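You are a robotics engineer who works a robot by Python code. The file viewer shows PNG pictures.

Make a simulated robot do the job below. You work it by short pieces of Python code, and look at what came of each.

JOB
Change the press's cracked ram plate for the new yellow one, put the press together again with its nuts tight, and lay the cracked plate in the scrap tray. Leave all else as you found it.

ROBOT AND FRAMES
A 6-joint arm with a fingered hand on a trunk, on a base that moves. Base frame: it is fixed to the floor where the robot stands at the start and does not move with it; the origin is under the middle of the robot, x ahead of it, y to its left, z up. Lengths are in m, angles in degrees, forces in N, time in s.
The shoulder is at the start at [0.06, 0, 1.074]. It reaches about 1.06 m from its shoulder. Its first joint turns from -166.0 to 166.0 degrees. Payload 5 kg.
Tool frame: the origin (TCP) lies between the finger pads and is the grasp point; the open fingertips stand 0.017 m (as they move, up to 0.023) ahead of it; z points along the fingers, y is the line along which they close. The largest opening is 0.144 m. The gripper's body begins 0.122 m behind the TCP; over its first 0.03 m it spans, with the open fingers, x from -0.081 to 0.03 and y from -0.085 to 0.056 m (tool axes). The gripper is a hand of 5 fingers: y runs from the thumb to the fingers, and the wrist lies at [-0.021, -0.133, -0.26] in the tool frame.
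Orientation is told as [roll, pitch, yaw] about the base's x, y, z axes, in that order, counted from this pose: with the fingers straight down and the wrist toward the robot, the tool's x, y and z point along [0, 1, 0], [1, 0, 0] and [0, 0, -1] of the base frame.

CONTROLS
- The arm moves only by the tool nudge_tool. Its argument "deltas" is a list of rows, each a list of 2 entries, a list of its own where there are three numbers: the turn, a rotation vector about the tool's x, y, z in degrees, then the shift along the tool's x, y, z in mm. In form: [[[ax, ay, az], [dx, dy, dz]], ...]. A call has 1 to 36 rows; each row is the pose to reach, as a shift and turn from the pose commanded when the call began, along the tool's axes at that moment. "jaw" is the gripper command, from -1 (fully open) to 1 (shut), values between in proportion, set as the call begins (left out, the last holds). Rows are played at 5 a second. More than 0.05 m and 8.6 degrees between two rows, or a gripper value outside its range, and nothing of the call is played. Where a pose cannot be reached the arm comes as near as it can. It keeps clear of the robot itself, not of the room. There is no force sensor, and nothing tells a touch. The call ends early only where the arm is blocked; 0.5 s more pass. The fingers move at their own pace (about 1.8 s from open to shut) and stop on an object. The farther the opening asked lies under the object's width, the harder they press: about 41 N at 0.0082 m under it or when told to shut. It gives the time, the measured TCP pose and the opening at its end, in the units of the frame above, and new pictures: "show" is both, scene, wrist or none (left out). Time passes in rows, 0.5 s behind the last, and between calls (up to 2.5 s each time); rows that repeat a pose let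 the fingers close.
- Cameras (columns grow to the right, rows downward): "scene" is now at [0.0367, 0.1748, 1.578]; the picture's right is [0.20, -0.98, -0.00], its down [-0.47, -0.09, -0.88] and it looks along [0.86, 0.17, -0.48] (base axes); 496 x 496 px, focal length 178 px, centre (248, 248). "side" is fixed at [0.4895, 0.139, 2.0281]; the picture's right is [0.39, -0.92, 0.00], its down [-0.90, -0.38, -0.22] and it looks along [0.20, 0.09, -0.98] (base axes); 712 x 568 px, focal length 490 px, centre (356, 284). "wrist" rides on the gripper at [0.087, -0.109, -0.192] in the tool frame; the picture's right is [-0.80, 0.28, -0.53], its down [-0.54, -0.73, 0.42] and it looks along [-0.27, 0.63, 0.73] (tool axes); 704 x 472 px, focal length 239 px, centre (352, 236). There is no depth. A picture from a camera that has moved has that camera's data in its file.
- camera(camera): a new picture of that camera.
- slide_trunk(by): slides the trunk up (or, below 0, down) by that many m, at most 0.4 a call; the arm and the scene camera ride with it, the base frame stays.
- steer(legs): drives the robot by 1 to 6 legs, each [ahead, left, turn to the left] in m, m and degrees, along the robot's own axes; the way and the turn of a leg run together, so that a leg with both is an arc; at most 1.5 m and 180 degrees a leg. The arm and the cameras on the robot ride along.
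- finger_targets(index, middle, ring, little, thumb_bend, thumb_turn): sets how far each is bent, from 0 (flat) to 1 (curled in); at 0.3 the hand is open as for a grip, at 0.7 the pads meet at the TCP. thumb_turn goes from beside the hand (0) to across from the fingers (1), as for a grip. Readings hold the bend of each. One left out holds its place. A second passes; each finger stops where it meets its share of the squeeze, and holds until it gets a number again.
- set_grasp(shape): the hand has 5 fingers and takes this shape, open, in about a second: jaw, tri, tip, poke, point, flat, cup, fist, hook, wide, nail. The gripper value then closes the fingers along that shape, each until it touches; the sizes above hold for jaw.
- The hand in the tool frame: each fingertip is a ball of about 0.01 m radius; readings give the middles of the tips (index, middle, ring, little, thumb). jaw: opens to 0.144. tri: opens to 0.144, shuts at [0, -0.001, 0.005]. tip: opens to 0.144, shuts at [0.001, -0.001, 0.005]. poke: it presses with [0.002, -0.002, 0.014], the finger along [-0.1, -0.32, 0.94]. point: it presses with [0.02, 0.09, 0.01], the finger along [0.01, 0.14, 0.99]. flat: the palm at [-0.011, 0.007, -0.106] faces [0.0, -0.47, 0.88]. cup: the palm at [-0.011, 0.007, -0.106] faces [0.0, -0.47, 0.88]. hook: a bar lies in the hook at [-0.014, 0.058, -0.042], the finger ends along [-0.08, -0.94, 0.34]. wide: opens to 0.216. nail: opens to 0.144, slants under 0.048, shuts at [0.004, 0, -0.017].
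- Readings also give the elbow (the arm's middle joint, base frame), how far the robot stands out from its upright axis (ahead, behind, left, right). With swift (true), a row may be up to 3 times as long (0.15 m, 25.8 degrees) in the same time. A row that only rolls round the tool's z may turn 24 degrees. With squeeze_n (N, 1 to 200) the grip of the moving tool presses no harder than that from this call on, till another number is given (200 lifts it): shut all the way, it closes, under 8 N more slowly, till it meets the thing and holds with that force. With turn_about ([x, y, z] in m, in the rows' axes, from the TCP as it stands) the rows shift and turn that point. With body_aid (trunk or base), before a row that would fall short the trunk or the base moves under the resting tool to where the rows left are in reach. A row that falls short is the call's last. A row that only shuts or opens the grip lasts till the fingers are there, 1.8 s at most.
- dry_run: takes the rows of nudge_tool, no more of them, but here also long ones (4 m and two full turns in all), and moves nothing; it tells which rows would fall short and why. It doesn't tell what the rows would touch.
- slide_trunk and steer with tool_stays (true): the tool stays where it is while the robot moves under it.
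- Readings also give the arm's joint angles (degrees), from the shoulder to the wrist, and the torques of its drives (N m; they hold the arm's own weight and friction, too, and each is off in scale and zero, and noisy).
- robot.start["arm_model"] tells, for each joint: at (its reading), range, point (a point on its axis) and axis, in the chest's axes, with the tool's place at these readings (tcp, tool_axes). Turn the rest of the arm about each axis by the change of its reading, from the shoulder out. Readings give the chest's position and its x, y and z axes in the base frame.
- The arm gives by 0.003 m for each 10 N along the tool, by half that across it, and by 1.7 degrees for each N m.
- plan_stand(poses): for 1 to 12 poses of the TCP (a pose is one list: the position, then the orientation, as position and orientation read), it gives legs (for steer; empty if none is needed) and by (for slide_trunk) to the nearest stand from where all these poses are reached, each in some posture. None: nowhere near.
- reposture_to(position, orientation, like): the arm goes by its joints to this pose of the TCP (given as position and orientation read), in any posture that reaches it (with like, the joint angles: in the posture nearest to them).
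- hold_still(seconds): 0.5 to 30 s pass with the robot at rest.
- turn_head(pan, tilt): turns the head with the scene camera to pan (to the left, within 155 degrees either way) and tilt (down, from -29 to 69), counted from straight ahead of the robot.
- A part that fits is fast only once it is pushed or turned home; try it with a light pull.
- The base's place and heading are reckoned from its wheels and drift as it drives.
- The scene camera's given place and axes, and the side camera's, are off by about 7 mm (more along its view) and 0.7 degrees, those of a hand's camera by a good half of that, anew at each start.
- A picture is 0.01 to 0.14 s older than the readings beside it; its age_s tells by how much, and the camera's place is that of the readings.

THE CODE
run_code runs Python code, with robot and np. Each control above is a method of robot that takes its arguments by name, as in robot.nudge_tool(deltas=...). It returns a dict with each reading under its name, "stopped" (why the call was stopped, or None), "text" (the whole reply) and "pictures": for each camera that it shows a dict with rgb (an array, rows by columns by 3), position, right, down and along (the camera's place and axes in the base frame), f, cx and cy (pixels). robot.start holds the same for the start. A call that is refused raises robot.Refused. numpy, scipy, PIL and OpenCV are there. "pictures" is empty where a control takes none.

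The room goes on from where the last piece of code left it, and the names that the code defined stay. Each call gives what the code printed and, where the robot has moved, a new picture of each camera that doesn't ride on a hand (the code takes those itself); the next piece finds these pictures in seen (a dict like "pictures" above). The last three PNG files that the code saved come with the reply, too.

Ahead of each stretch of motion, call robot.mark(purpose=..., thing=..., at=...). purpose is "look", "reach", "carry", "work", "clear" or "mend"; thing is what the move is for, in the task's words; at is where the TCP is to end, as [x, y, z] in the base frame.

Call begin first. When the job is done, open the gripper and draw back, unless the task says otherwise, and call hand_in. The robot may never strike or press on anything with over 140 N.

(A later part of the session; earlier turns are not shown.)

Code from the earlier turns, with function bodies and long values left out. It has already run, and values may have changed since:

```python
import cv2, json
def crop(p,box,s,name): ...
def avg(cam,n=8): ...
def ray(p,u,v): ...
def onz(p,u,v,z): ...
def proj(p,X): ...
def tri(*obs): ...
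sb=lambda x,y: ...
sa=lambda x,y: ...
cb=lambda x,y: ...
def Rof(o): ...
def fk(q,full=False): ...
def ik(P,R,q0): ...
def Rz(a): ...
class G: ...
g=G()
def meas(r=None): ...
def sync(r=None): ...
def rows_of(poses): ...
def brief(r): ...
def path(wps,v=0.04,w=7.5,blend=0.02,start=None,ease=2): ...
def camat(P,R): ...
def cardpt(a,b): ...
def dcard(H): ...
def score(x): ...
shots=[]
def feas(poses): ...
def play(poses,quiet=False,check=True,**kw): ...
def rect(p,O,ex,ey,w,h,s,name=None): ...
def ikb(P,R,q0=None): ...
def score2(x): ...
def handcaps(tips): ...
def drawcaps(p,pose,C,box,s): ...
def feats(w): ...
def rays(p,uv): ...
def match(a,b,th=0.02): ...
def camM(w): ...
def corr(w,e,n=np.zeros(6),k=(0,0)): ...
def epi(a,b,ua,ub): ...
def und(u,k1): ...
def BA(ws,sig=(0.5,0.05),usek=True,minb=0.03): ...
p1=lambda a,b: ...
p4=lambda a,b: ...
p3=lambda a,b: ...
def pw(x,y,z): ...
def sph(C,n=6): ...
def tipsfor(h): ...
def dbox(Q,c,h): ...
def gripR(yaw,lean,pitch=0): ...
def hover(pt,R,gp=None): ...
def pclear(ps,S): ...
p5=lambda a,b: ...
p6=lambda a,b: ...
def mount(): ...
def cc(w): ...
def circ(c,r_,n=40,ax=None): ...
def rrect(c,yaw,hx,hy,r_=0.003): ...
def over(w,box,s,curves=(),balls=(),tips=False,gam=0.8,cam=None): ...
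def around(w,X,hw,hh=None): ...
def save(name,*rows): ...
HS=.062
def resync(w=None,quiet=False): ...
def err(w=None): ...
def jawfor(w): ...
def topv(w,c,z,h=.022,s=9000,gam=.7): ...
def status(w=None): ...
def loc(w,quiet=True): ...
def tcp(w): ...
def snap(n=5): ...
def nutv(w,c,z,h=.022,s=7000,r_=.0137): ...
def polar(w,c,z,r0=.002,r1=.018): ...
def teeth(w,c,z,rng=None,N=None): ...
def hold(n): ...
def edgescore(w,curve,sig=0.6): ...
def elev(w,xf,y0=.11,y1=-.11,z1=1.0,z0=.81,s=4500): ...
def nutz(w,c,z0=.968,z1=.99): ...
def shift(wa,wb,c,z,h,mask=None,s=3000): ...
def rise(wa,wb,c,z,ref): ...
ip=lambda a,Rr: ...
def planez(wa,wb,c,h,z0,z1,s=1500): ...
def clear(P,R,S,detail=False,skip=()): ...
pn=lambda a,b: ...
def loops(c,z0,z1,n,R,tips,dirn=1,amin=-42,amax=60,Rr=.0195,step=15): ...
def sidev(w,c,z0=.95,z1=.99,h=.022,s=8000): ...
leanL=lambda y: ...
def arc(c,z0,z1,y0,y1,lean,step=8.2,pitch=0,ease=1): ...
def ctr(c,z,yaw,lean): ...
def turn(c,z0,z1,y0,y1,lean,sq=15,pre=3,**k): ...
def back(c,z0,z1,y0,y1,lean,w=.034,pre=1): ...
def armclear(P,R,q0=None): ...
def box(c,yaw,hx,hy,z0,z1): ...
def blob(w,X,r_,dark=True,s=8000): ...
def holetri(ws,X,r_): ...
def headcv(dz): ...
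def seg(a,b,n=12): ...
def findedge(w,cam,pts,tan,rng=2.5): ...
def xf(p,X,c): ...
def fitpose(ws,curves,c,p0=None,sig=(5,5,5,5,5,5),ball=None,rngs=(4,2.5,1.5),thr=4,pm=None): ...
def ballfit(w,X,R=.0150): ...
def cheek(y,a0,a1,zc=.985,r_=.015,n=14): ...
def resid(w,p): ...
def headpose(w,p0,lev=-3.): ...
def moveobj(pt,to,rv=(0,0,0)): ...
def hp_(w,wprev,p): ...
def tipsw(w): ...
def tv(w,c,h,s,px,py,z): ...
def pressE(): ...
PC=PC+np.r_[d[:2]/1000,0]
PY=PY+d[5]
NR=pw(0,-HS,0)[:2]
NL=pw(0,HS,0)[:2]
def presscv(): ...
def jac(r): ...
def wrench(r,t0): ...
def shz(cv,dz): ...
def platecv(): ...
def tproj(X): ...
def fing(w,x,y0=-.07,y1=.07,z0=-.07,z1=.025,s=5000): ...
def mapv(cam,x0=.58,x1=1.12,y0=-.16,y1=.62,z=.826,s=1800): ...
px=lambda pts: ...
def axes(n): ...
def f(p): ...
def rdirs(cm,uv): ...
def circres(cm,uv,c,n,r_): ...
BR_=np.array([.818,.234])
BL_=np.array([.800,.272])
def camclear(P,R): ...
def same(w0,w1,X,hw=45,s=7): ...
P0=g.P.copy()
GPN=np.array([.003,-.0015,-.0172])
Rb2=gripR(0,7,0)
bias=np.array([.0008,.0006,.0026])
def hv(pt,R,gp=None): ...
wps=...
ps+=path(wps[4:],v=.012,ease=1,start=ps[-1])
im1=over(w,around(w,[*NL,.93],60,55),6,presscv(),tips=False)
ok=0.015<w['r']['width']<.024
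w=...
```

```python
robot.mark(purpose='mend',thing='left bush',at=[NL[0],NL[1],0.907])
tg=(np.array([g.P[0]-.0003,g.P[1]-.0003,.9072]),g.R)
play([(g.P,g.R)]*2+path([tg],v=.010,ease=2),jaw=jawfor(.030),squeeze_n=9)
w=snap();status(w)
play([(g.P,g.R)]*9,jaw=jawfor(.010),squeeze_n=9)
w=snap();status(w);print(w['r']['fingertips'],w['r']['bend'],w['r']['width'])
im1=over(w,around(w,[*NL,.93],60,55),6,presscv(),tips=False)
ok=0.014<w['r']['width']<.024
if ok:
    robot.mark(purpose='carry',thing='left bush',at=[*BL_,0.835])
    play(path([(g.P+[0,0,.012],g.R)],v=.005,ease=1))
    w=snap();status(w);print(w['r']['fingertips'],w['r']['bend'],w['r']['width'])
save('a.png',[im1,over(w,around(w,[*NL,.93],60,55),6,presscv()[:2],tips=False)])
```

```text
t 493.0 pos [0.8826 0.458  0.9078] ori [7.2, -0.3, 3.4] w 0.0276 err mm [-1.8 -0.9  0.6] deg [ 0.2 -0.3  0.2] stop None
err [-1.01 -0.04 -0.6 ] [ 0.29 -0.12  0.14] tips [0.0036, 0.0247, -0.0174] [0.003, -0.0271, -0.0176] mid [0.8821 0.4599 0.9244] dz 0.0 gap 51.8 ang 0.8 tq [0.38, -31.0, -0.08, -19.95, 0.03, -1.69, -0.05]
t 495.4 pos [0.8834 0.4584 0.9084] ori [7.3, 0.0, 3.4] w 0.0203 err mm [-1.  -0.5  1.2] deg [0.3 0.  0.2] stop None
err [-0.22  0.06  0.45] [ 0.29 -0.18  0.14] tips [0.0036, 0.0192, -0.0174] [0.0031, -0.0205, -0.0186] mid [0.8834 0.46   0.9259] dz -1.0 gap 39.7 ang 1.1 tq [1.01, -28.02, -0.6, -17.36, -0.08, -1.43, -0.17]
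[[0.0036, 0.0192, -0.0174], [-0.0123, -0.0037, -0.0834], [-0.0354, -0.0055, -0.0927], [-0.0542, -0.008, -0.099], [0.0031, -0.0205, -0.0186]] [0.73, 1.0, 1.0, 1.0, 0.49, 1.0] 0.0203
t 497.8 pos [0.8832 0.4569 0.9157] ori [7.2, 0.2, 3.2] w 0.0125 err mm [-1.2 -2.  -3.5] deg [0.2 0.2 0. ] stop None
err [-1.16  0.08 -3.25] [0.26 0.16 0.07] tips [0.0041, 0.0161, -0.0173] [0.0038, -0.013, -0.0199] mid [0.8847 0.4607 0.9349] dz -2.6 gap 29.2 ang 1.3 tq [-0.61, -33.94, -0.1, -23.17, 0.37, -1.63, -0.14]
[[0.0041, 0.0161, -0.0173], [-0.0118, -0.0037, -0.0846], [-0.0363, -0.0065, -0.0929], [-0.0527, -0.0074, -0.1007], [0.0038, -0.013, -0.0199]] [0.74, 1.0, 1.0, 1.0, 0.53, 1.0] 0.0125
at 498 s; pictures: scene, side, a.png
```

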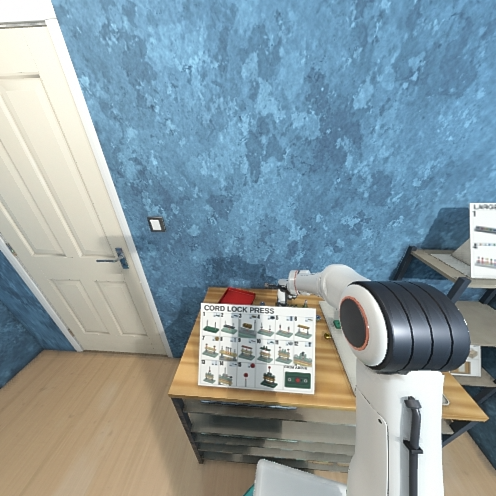

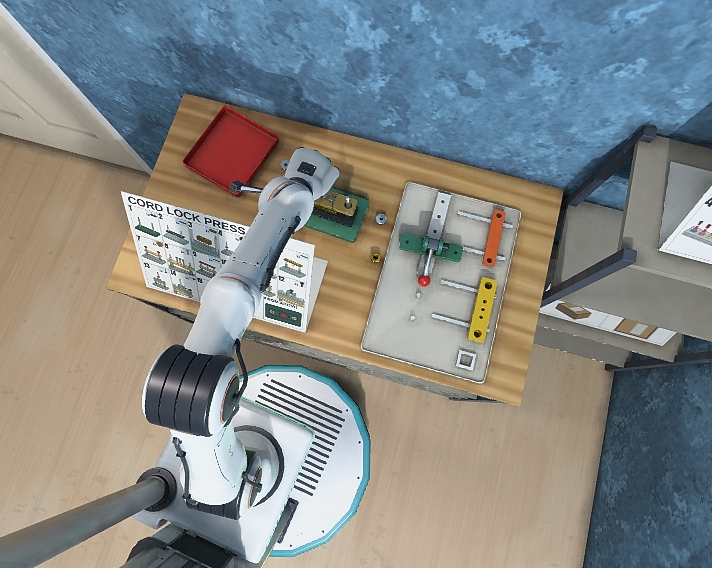

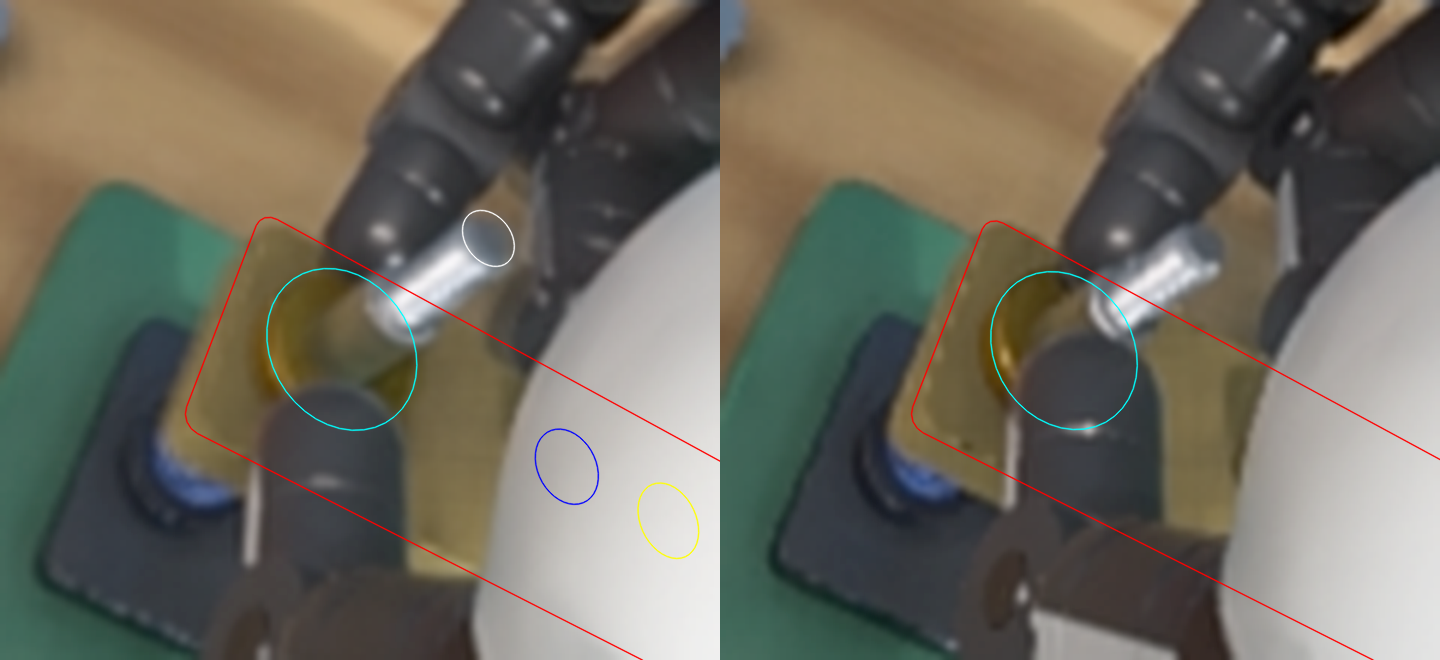

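```python
robot.mark(purpose='mend',thing='left bush',at=[NL[0],NL[1],0.907])
tg=(np.array([g.P[0]+.0003,g.P[1]+.0002,.9072]),g.R)
play([(g.P,g.R)]*4,jaw=jawfor(.030),squeeze_n=18)
w=snap();status(w);im0=over(w,around(w,[*NL,.93],60,55),6,presscv()[:2],tips=False)
play(path([tg],v=.006,ease=1))
play([(g.P,g.R)]*9,jaw=jawfor(.008),squeeze_n=18)
w=snap();status(w);print(w['r']['fingertips'],w['r']['bend'],w['r']['width'])
im1=over(w,around(w,[*NL,.93],60,55),6,presscv()[:2],tips=False)
ok=0.012<w['r']['width']<.024
if ok:
    robot.mark(purpose='carry',thing='left bush',at=[*BL_,0.835])
    play(path([(g.P+[0,0,.007],g.R)],v=.002,ease=1))
    w=snap();status(w);print(w['r']['fingertips'],w['r']['bend'],w['r']['width'])
save('a.png',[im0,im1],[over(w,around(w,[*NL,.93],60,55),6,presscv()[:2],tips=False)])
```

```text
t 499.8 pos [0.8829 0.4569 0.916 ] ori [7.2, 0.1, 3.2] w 0.0307 err mm [-1.5 -2.  -3.2] deg [0.2 0.1 0. ] stop None
err [-1.47  0.1  -2.96] [0.24 0.11 0.09] tips [0.0029, 0.0252, -0.0161] [0.0035, -0.0256, -0.0183] mid [0.8827 0.46   0.9337] dz -2.3 gap 50.9 ang -0.3 tq [0.56, -33.54, -0.5, -23.21, 0.25, -2.08, 0.03]
t 500.9 pos [0.8828 0.4587 0.9069] ori [7.1, -0.2, 3.3] w 0.0303 err mm [-1.9 -0.4 -0.3] deg [ 0.1 -0.2  0.1] stop None
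t 503.4 pos [0.883  0.464  0.9099] ori [6.9, 0.2, 3.7] w 0.0179 err mm [-1.7  4.9  2.7] deg [-0.1  0.2  0.5] stop None
err [-0.78  7.04 -0.26] [0.21 0.15 0.32] tips [0.0052, 0.0201, -0.0159] [0.0057, -0.0187, -0.0185] mid [0.8844 0.4695 0.9247] dz -2.7 gap 38.9 ang 0.1 tq [11.56, -25.52, -0.54, -14.6, -1.69, -1.48, -0.78]
[[0.0052, 0.0201, -0.0159], [-0.0125, -0.0041, -0.079], [-0.0356, -0.0105, -0.0882], [-0.0529, -0.0104, -0.0966], [0.0057, -0.0187, -0.0185]] [0.72, 0.98, 1.0, 1.0, 0.5, 1.0] 0.0179
t 505.9 pos [0.8827 0.4641 0.9103] ori [7.4, 0.5, 3.5] w 0.0088 err mm [-2.   5.  -3.9] deg [0.4 0.5 0.3] stop None
err [-2.09  6.62 -4.95] [0.39 0.42 0.27] tips [0.0047, 0.0159, -0.0153] [0.0099, -0.0135, -0.0192] mid [0.8836 0.4708 0.9273] dz -4.7 gap 30.1 ang -8.7 tq [12.92, -34.24, -0.5, -22.21, -1.68, -2.48, -0.92]
[[0.0047, 0.0159, -0.0153], [-0.012, -0.0052, -0.0768], [-0.0367, -0.0082, -0.0864], [-0.0502, -0.0093, -0.0951], [0.0099, -0.0135, -0.0192]] [0.73, 0.97, 0.99, 0.99, 0.55, 1.0] 0.0088
at 506 s; pictures: scene, side, a.png
```

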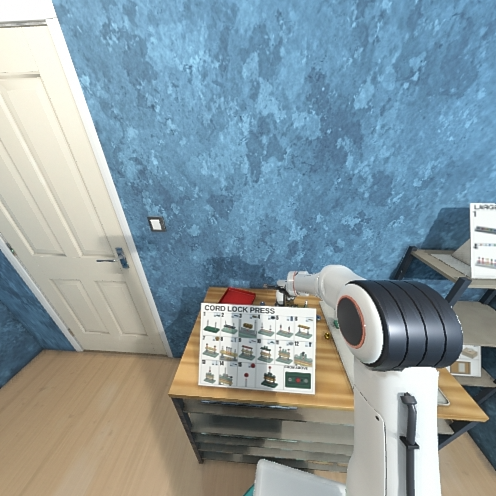

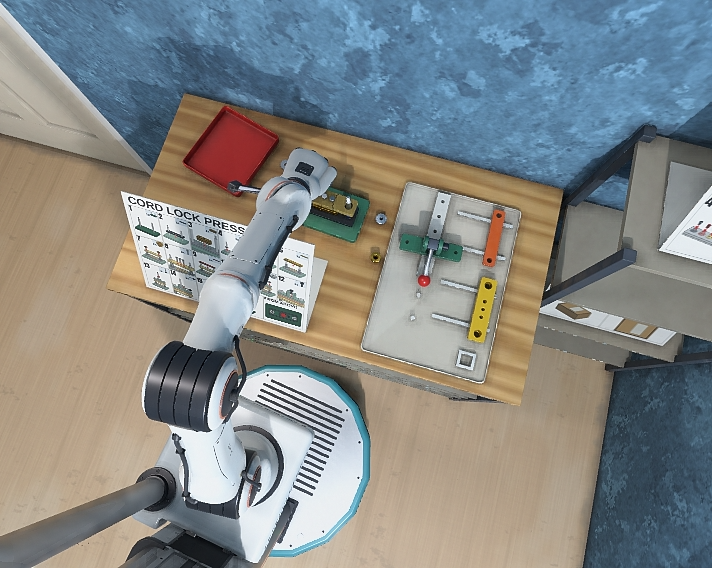

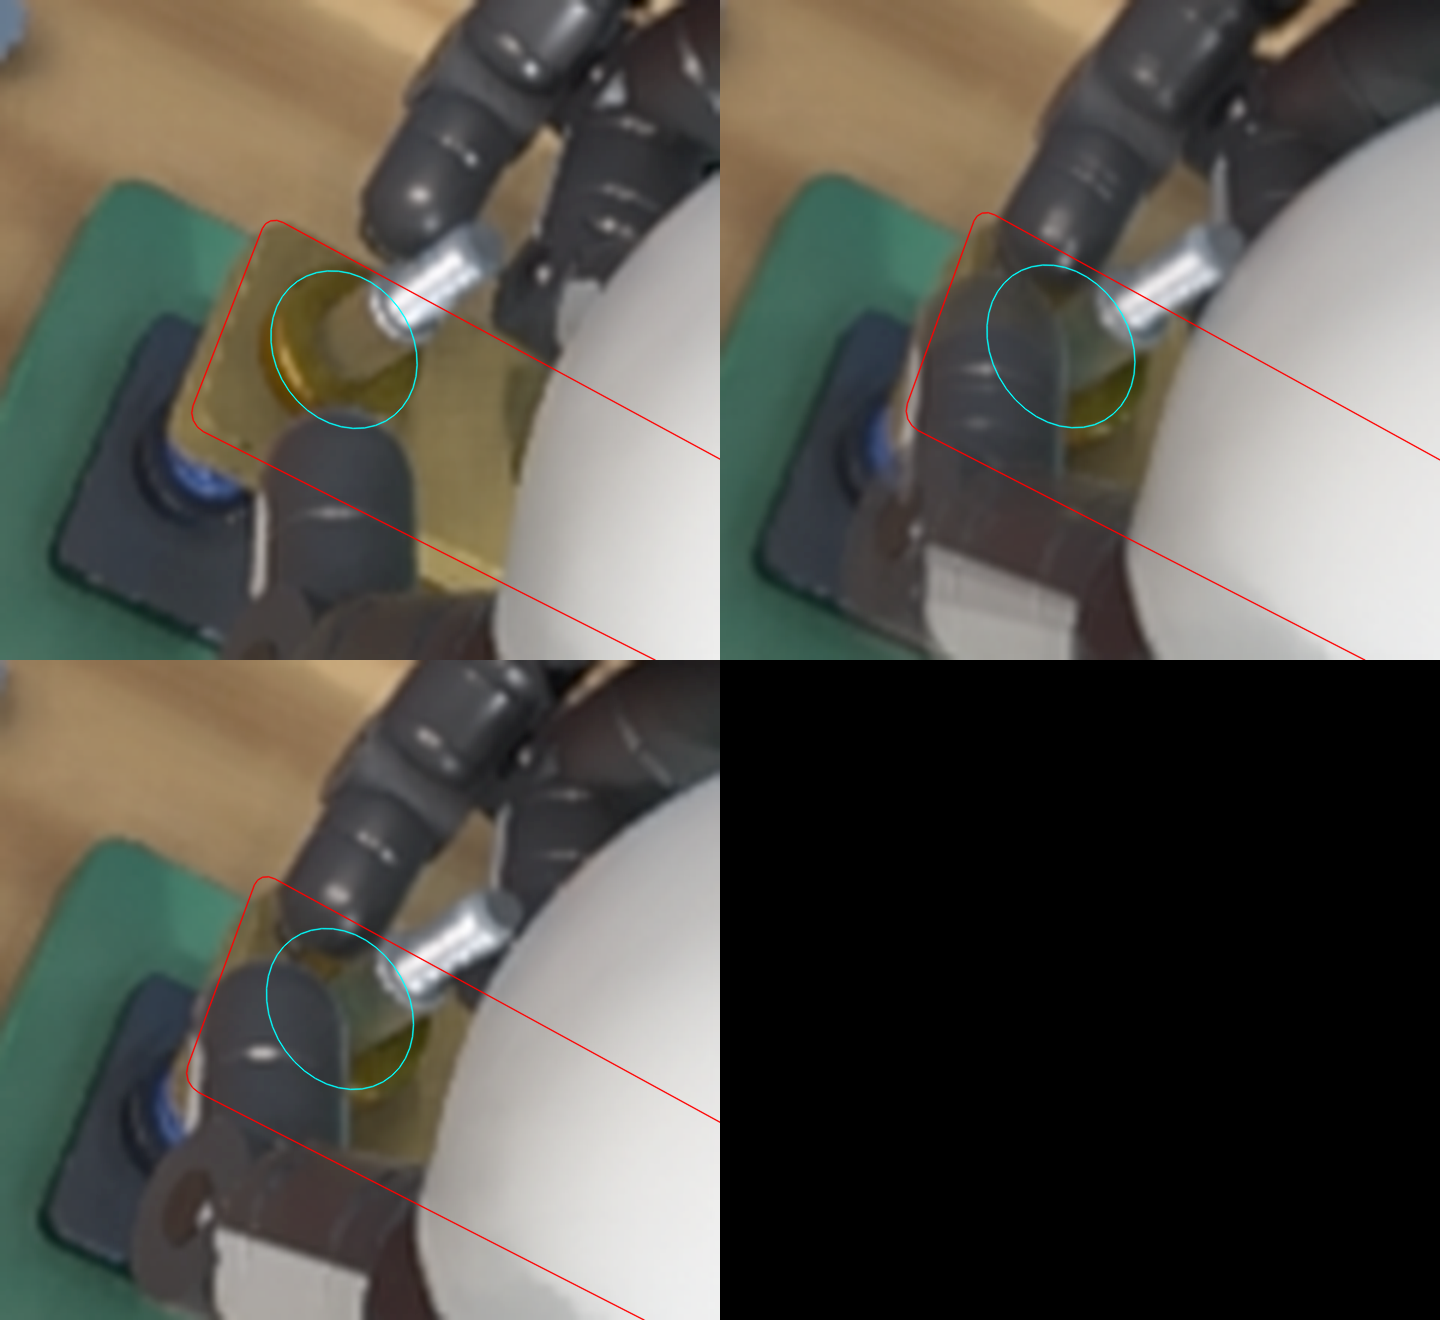

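```python
robot.mark(purpose='mend',thing='left bush',at=[NL[0],NL[1],0.93])
Rb3=gripR(0,4,0)
GPT=np.array([.0003,-.001,.0055])
tg=hv([NL[0],NL[1],.942],Rb3,GPT)
play([(g.P,g.R)]*3+path([tg],v=.012,ease=1),jaw=jawfor(.036),squeeze_n=12)
r=robot.set_grasp(shape='tip');g.r=r
play([(g.P,g.R)],jaw=jawfor(.029),squeeze_n=12)
w=snap();status(w);print(w['r']['fingertips'],w['r']['bend'],w['r']['width'])
save('a.png',[over(w,around(w,[*NL,.93],80,65),8,presscv(),tips=True)])
```

```text
t 508.8 pos [0.8822 0.4605 0.9468] ori [4.0, 0.3, 3.2] w 0.0369 err mm [-2.6  0.2 -3.3] deg [-0.   0.3  0. ] stop None
t 512.4 pos [0.8821 0.4606 0.9467] ori [4.1, 0.3, 3.3] w 0.0284 err mm [-2.7  0.3 -3.4] deg [0.1 0.3 0.1] stop None
err [-0.7   0.51 -3.08] [0.09 0.21 0.02] tips [0.0011, 0.0239, 0.0063] [-0.0002, -0.0257, 0.0046] mid [0.8831 0.4616 0.9416] dz -1.8 gap 49.6 ang 1.7 tq [0.27, -33.62, -0.21, -24.29, 0.18, -2.06, -0.09]
[[0.0011, 0.0239, 0.0063], [-0.0128, -0.0052, -0.0676], [-0.0347, -0.0101, -0.0781], [-0.0517, -0.0113, -0.088], [-0.0002, -0.0257, 0.0046]] [0.62, 0.93, 0.95, 0.96, 0.62, 1.0] 0.0284
at 512 s; pictures: scene, side, a.png
```

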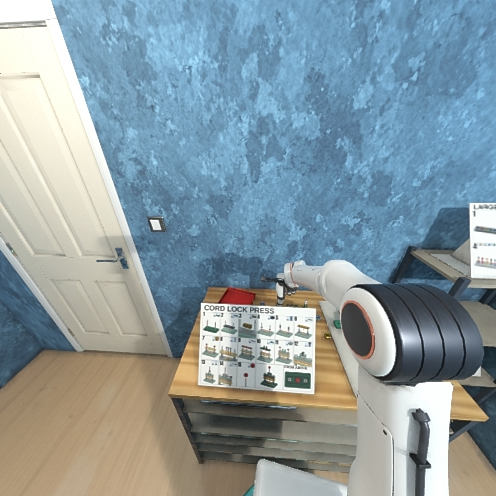

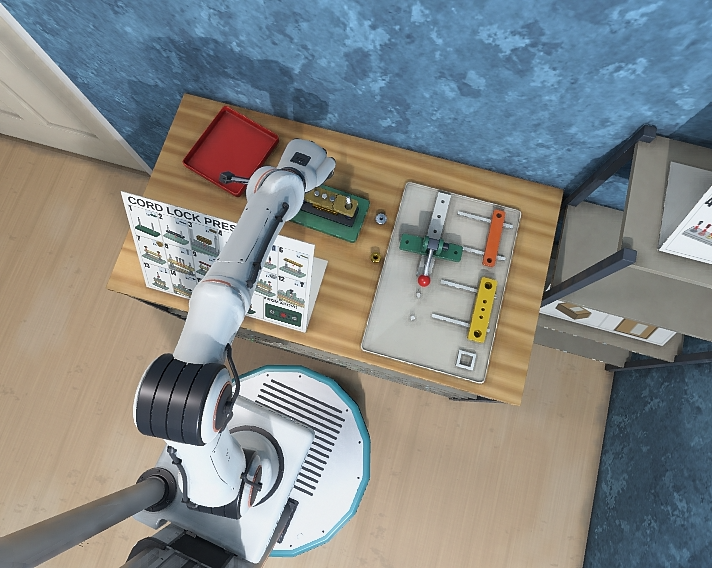

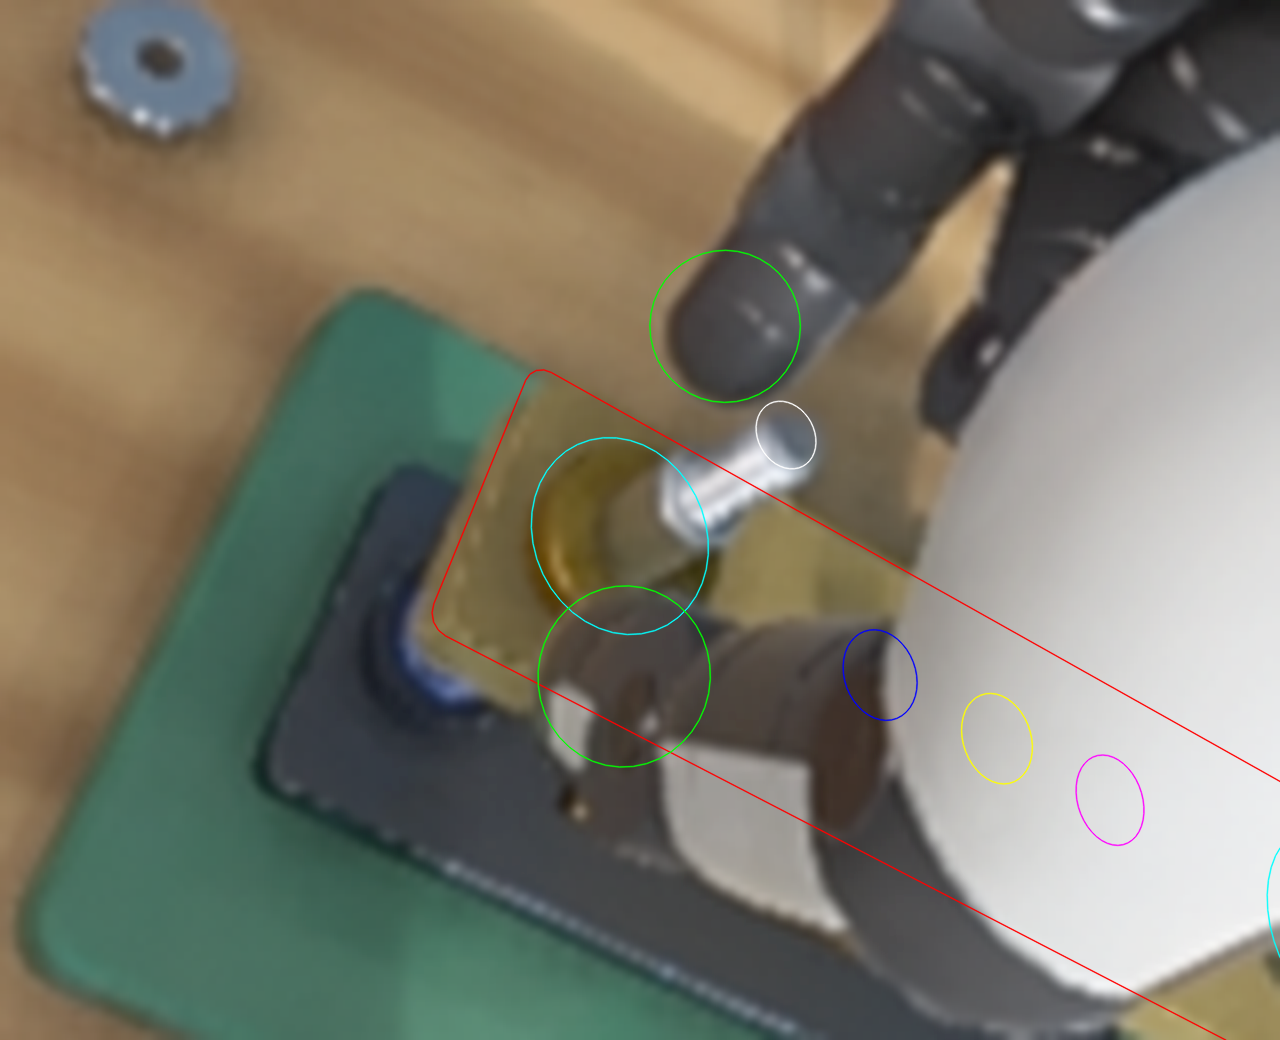

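```python
for i,w_ in enumerate(shots):
    if i>107: print(i,w_['r']['clock'],end='; ')
print()
def baseL():
    return [seg(pw(.058,.065,.8405),pw(.058,.09,.8405),8),seg(pw(-.045,.099,.825),pw(.045,.099,.825),16),seg(pw(-.058,-.02,.8235),pw(-.058,.09,.8235),20),
            seg(pw(-.026,0,.8415),pw(-.026,.07,.8415),16),seg(pw(-.02,.08,.8415),pw(.012,.08,.8415),8)]
ids=[i for i,w_ in enumerate(shots) if w_['r']['clock']>485]
for i in ids:
    p,sd,md=fitpose([shots[i]],baseL(),np.r_[NL,.84],sig=(5,5,.01,.01,.01,2));print(i,shots[i]['r']['clock'],p[[0,1,5]].round(2),sd[[0,1,5]].round(2),round(md,2))
w=shots[-1]
save('a.png',over(w,around(w,pw(0,0,.86),130,100),5,baseL()+presscv()))
```

```text
108 458.0; 109 464.1; 110 465.6; 111 466.7; 112 468.2; 113 471.4; 114 472.7; 115 474.0; 116 477.1; 117 478.6; 118 482.1; 119 485.8; 120 488.2; 121 490.1; 122 493.0; 123 495.4; 124 497.8; 125 499.8; 126 503.4; 127 505.9; 128 512.4; 
119 485.8 [-0.72  0.   -0.09] [0.17 0.22 0.23] 0.24
120 488.2 [-0.75  0.12 -0.18] [0.16 0.22 0.22] 0.26
121 490.1 [-0.76  0.13 -0.08] [0.17 0.23 0.23] 0.22
122 493.0 [-0.89 -0.09 -0.12] [0.16 0.21 0.21] 0.25
123 495.4 [-0.78  0.1  -0.08] [0.16 0.21 0.22] 0.19
124 497.8 [-0.75  0.34 -0.22] [0.16 0.21 0.22] 0.24
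125 499.8 [-0.71  0.3  -0.15] [0.17 0.21 0.23] 0.23
126 503.4 [-0.79 -0.95 -0.11] [0.17 0.21 0.22] 0.27
127 505.9 [-1.02 -1.2  -0.12] [0.17 0.21 0.22] 0.25
128 512.4 [-0.29 -1.24  1.52] [0.23 0.25 0.27] 0.47
at 512 s; pictures: a.png
```

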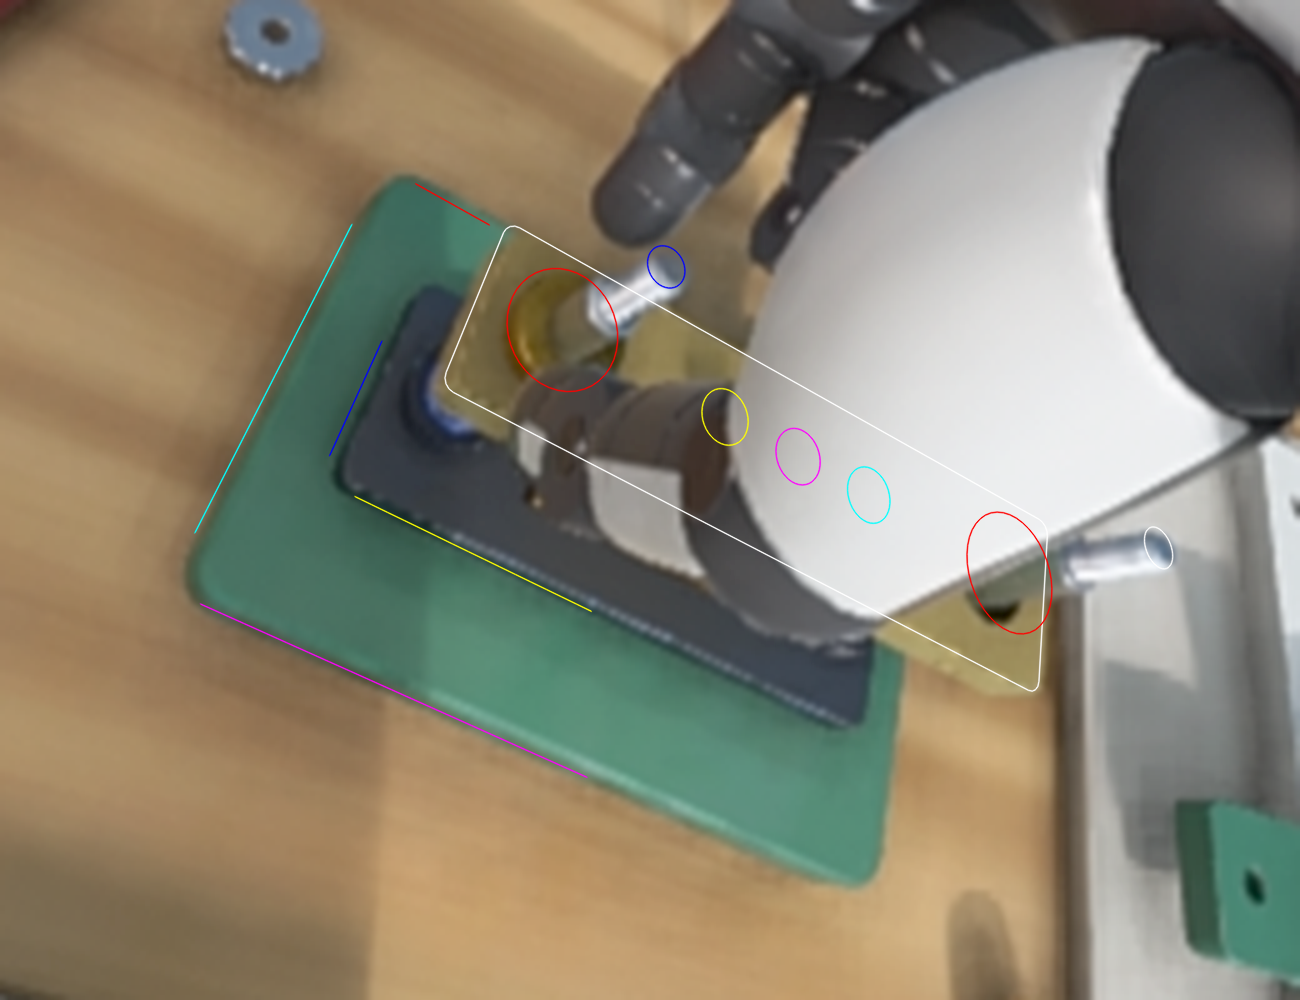

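```python
def tv(w,c,z,h=.012,s=14000,rr=(.004,),gam=.7):
    im=topv(w,c,z,h,s,gam).copy();n=len(im)
    for r_ in rr: cv2.circle(im,(n*8,n*8),int(r_*s*16),(255,0,0),1,cv2.LINE_AA,4)
    for k in np.arange(-int(h*500),int(h*500)+1): 
        q=int(n/2+k*.002*s);im[max(q,0):q+1,:8]=(255,255,0);im[:8,max(q,0):q+1]=(255,255,0)
    return im
save('a.png',[tv(shots[i],NL,.966) for i in (108,119,125,128)],[tv(shots[i],NR,.966) for i in (108,109,121,128)])
```

```text
at 512 s; pictures: a.png
```

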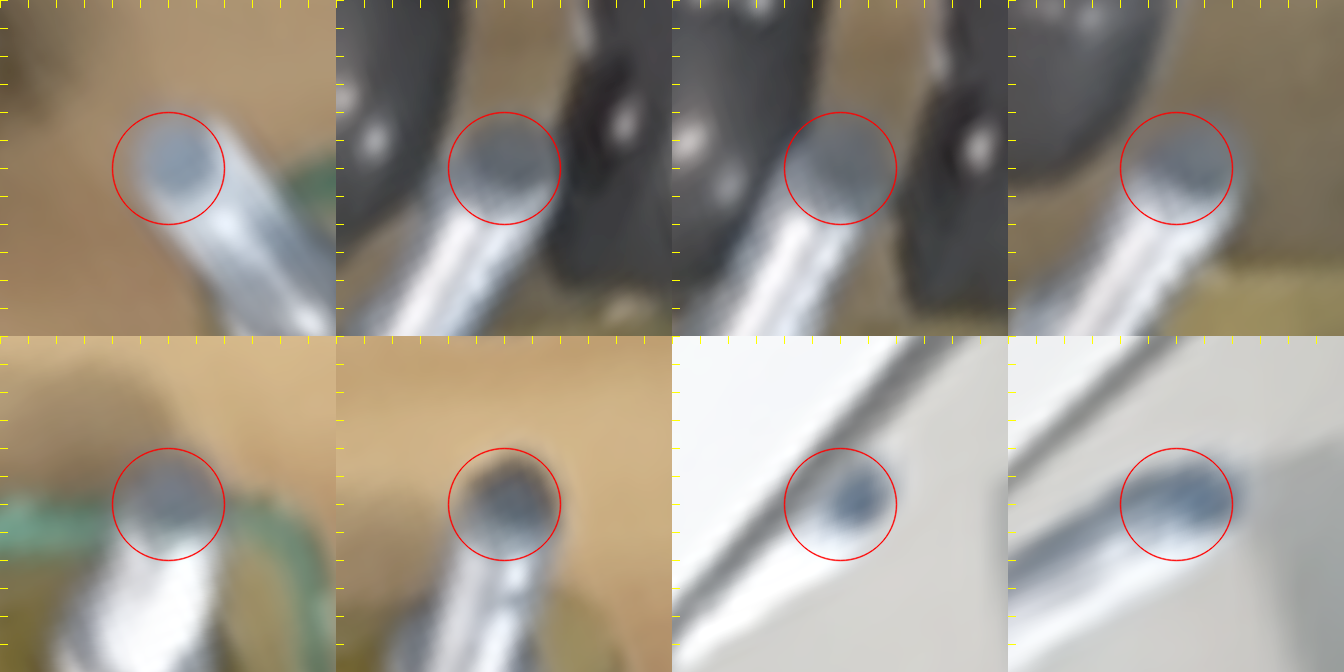

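```python
def setpress(dx=0,dy=0,dyaw=0):
    global PC,PY,NL,NR
    PC=PC+[dx,dy,0];PY=PY+dyaw;NL=pw(0,HS,0)[:2];NR=pw(0,-HS,0)[:2]
setpress(0,-.0012);print(NL,NR)
play(path([(g.P+[-.0002,-.0026,-.0195],g.R)],v=.006,ease=2))
w=snap();status(w);print(w['r']['fingertips'],w['r']['bend'],w['r']['width'])
save('a.png',[over(w,around(w,[*NL,.93],70,60),8,presscv(),tips=True)])
```

```text
[0.8829 0.4591] [0.8898 0.3353]
t 513.9 pos [0.8839 0.4566 0.929 ] ori [4.1, 0.3, 3.2] w 0.0285 err mm [-0.7 -1.1 -1.6] deg [0.1 0.3 0. ] stop None
err [-0.76 -0.56 -2.14] [ 0.09  0.12 -0.04] tips [0.0009, 0.0247, 0.0057] [-0.0002, -0.0257, 0.0046] mid [0.8832 0.4578 0.9233] dz -1.1 gap 50.4 ang 1.3 tq [-0.99, -32.14, -0.99, -21.83, 0.14, -1.76, 0.04]
[[0.0009, 0.0247, 0.0057], [-0.0115, -0.0059, -0.0662], [-0.0347, -0.0101, -0.0781], [-0.0517, -0.0113, -0.088], [-0.0002, -0.0257, 0.0046]] [0.61, 0.93, 0.95, 0.96, 0.62, 1.0] 0.0285
at 516 s; pictures: scene, side, a.png
```

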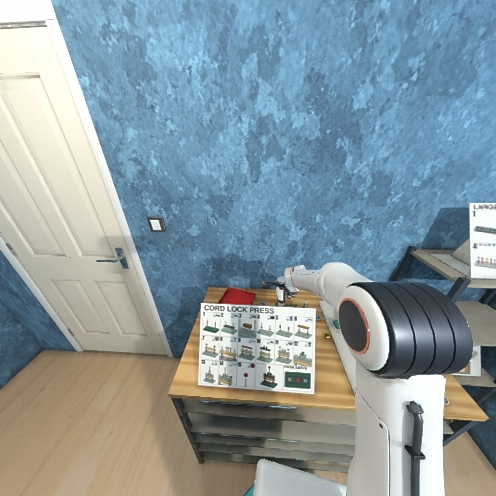

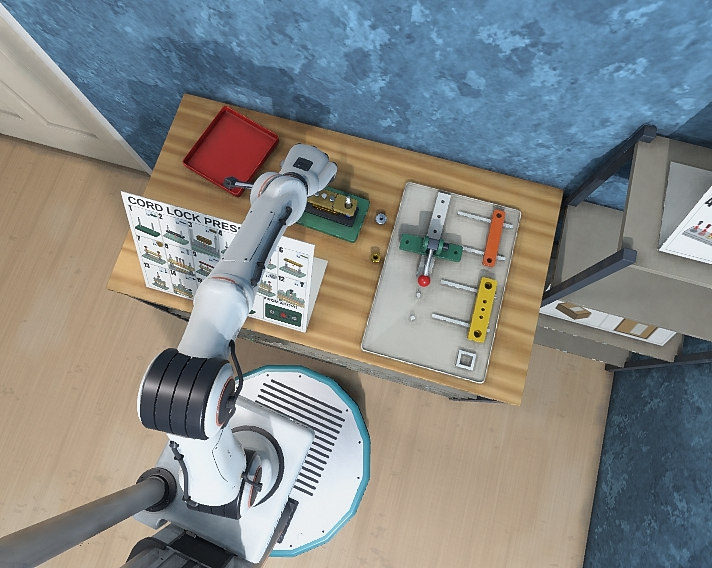

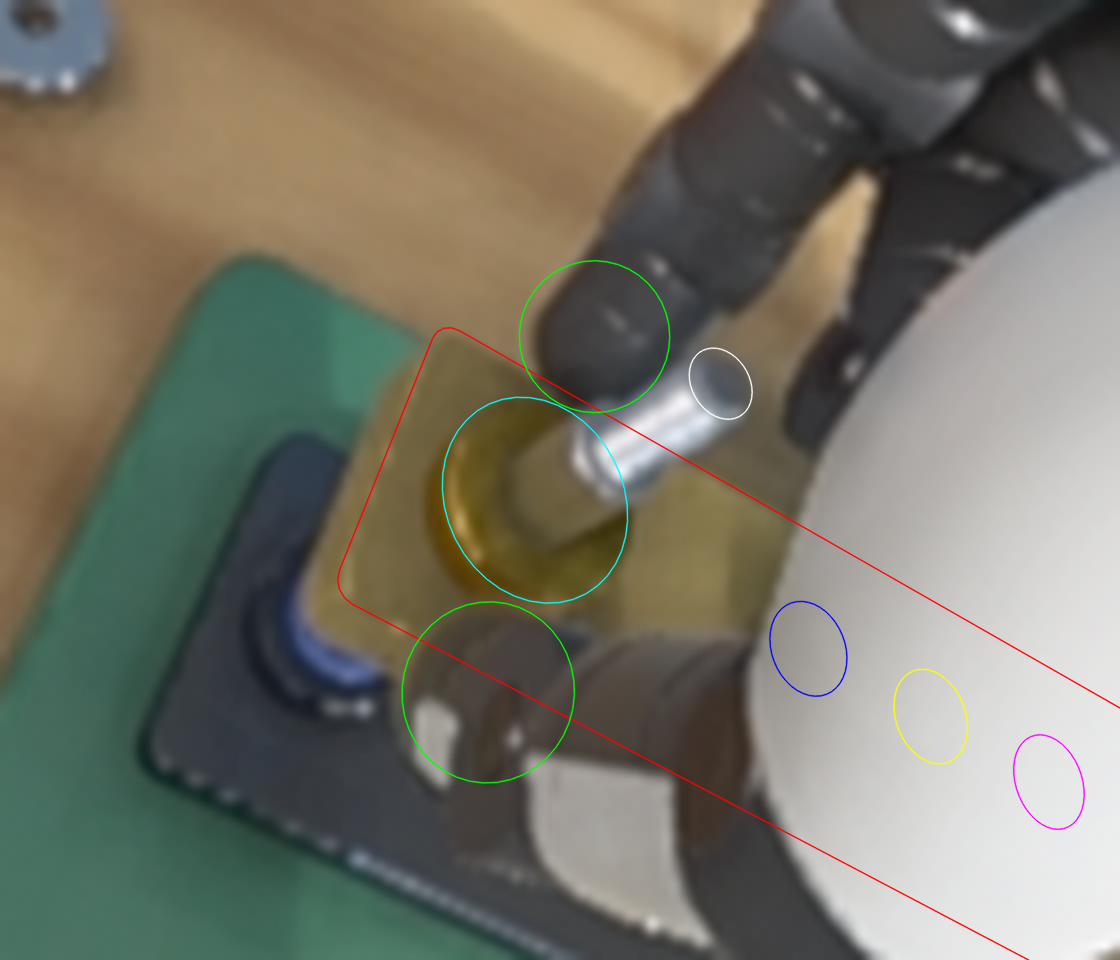

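```python
play([(g.P+[0,.0011,-.0005],g.R)]*9,jaw=jawfor(.010),squeeze_n=12)
w=snap();status(w);print(w['r']['fingertips'],w['r']['bend'],w['r']['width'])
im1=over(w,around(w,[*NL,.93],60,55),6,presscv()[:2],tips=False)
ok=0.014<w['r']['width']<.026 and abs(err(w)[0][1])<2
if ok:
    robot.mark(purpose='carry',thing='left bush',at=[*BL_,0.835])
    play(path([(g.P+[0,0,.010],g.R)],v=.003,ease=1))
    w=snap();status(w);print(w['r']['fingertips'],w['r']['bend'],w['r']['width'])
save('a.png',[im1,over(w,around(w,[*NL,.93],60,55),6,presscv()[:2],tips=False)])
```

```text
t 519.2 pos [0.8827 0.4551 0.9364] ori [3.9, -0.2, 3.2] w 0.0168 err mm [-1.9 -3.7  6.3] deg [-0.1 -0.2  0. ] stop None
err [-0.45 -3.2   5.78] [-0.02 -0.37 -0.1 ] tips [0.0042, 0.0132, 0.0037] [0.0004, -0.0135, 0.0031] mid [0.8838 0.4581 0.9326] dz -0.2 gap 27.0 ang 8.1 tq [-2.23, -23.65, -0.26, -17.41, 0.42, -1.3, -0.04]
[[0.0042, 0.0132, 0.0037], [-0.0111, -0.0023, -0.0831], [-0.0359, -0.006, -0.0926], [-0.0543, -0.0074, -0.1001], [0.0004, -0.0135, 0.0031]] [0.7, 1.0, 1.0, 1.0, 0.66, 1.0] 0.0168
at 519 s; pictures: scene, side, a.png
```

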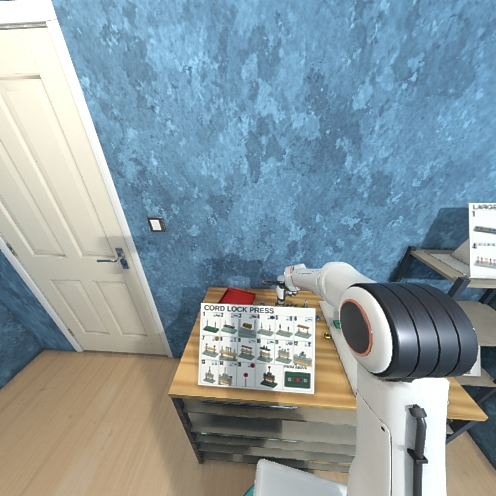

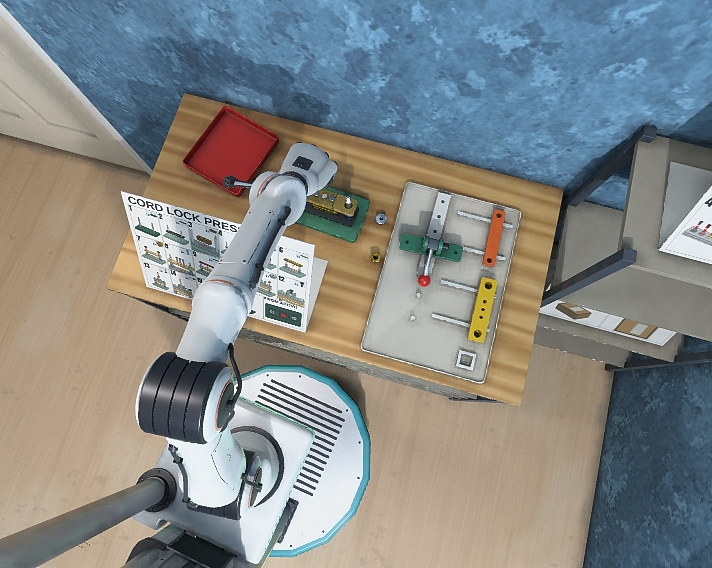

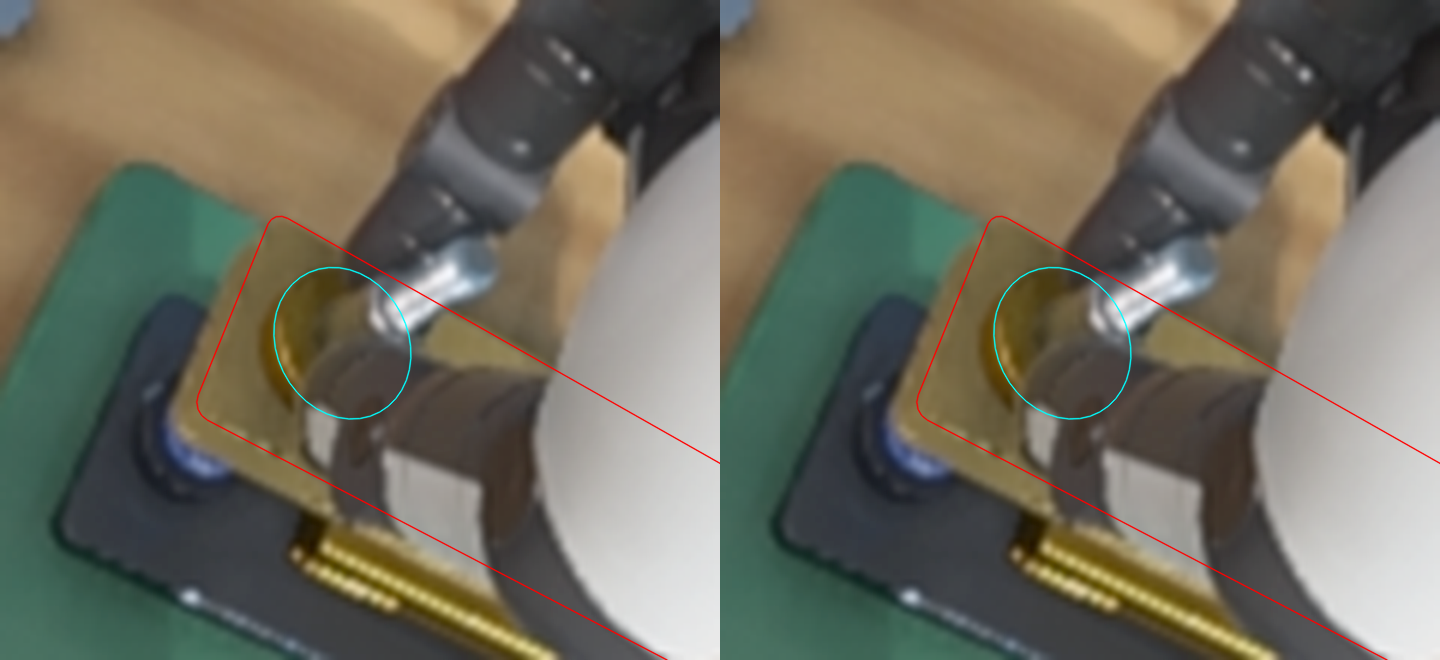

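```python
robot.mark(purpose='reach',thing='cracked ram plate',at=[0.8866,0.400,0.912])
GP=np.array([.0005,-.0005,.005])
Rg=gripR(0,-12,0)
wps=[(g.P+[0,0,.012],g.R),hv(pw(0,.002,.945),Rg,GP)]
play([(g.P+[0,0,.004],g.R)]*2+path(wps,v=.02,w=5,blend=.01,ease=1,start=(g.P+[0,0,.004],g.R)),jaw=jawfor(.06),squeeze_n=32)
r=robot.set_grasp(shape='tri');g.r=r
tg=hv(pw(0,.002,.9075),Rg,GP);tg=(tg[0]-[0,0,.0015],tg[1])
play([(g.P,g.R)]*4+path([tg],v=.008,ease=2),jaw=jawfor(.045),squeeze_n=32)
w=snap();status(w);print(w['r']['fingertips'],w['r']['bend'],w['r']['width'],pw(0,.002,.907))
save('a.png',[over(w,around(w,pw(0,0.0,.91),110,80),5,presscv(),tips=True)])
```

```text
t 521.3 pos [0.8877 0.3987 0.9519] ori [-12.0, 0.3, 3.2] w 0.0598 err mm [ 0.2 -1.7 -0.7] deg [-0.   0.3  0. ] stop None
t 527.2 pos [0.8868 0.4003 0.9103] ori [-12.0, 0.3, 3.2] w 0.0446 err mm [-0.7 -0.1 -3.3] deg [-0.   0.3  0. ] stop None
err [-0.62  0.07 -3.94] [0.02 0.15 0.01] tips [0.014, 0.0323, 0.0049] [0.0003, -0.0343, 0.0043] mid [0.8861 0.4001 0.9051] dz -0.7 gap 66.9 ang 0.5 tq [1.03, -34.58, -0.59, -23.54, -0.57, -1.49, 0.0]
[[0.014, 0.0323, 0.0049], [-0.012, 0.0329, 0.0045], [-0.0364, -0.0103, -0.0788], [-0.0522, -0.0119, -0.0886], [0.0003, -0.0343, 0.0043]] [0.57, 0.58, 0.95, 0.96, 0.58, 1.0] 0.0446 [0.8863 0.3992 0.907 ]
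at 527 s; pictures: scene, side, a.png
```

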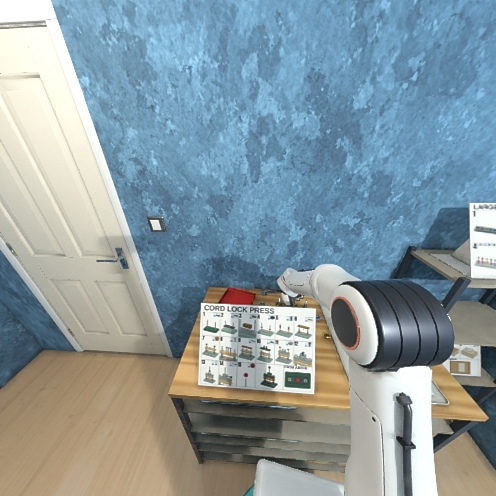

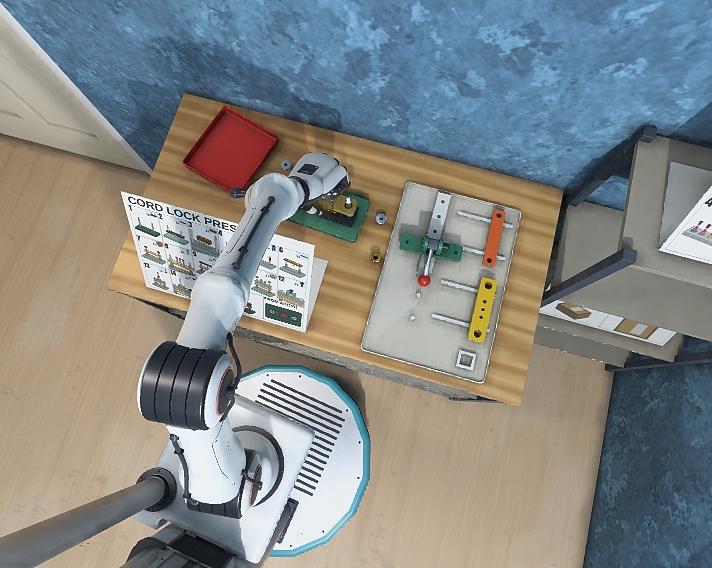

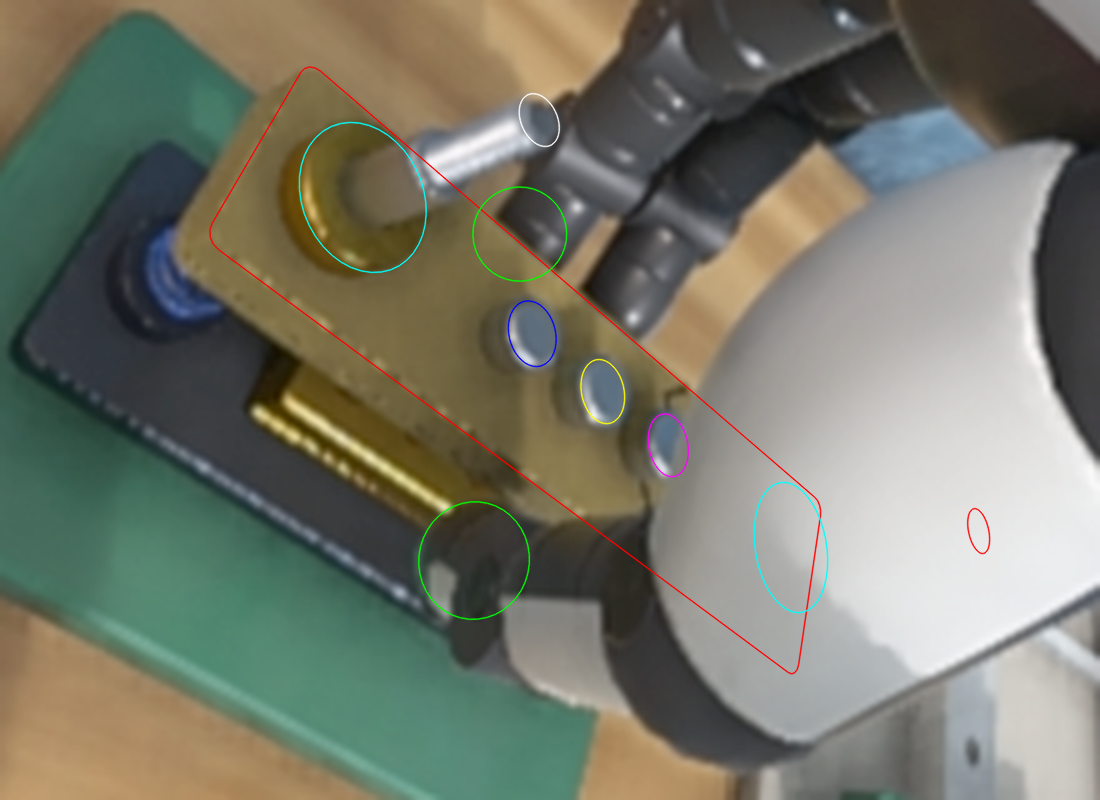

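```python
def rd(r=None):
    r=r or g.r;t=np.array(r['fingertips']);f=t[0] if r['shape'] in('tip','nail') else (t[0]+t[1])/2
    print(r['clock'],'err',((np.array(r['position'])-g.P)*1000).round(1),'w',r['width'],'gap %.1f'%(1000*(f[1]-t[4,1])),'tipz',(1000*t[[0,1,4],2]).round(1),'ring',t[2,2],'tq',r['joint torques'])
Pg=g.P+[.0002,-.0005,.0012]
for sq,n in((6,4),(16,4),(28,4)):
    play([(Pg,g.R)]*n,jaw=jawfor(.022),squeeze_n=sq,quiet=True);rd()
    if g.r['position'][2]-g.P[2]>.002: break
w=snap();status(w)
save('a.png',[over(w,around(w,pw(0,0.0,.91),110,80),5,presscv(),tips=True)])
```

```text
528.4 err [-0.8 -0.  -2.6] w 0.0357 gap 54.2 tipz [4.9 5.2 3.6] ring -0.0881 tq [-0.05, -32.22, -0.25, -22.57, -0.45, -1.14, 0.08]
529.7 err [-1.6  4.3 12.3] w 0.0265 gap 35.4 tipz [3.8 3.3 1.8] ring -0.0932 tq [4.37, -8.88, -0.69, -2.76, -0.39, 0.52, -0.48]
err [ 1.32  3.92 12.67] [ 0.56 -0.67 -0.14] tips [0.0103, 0.0209, 0.0038] [0.0001, -0.0159, 0.0018] mid [0.8909 0.4027 0.925 ] dz -1.0 gap 35.4 ang -3.3 tq [4.37, -8.88, -0.69, -2.76, -0.39, 0.52, -0.48]
at 532 s; pictures: scene, side, a.png
```

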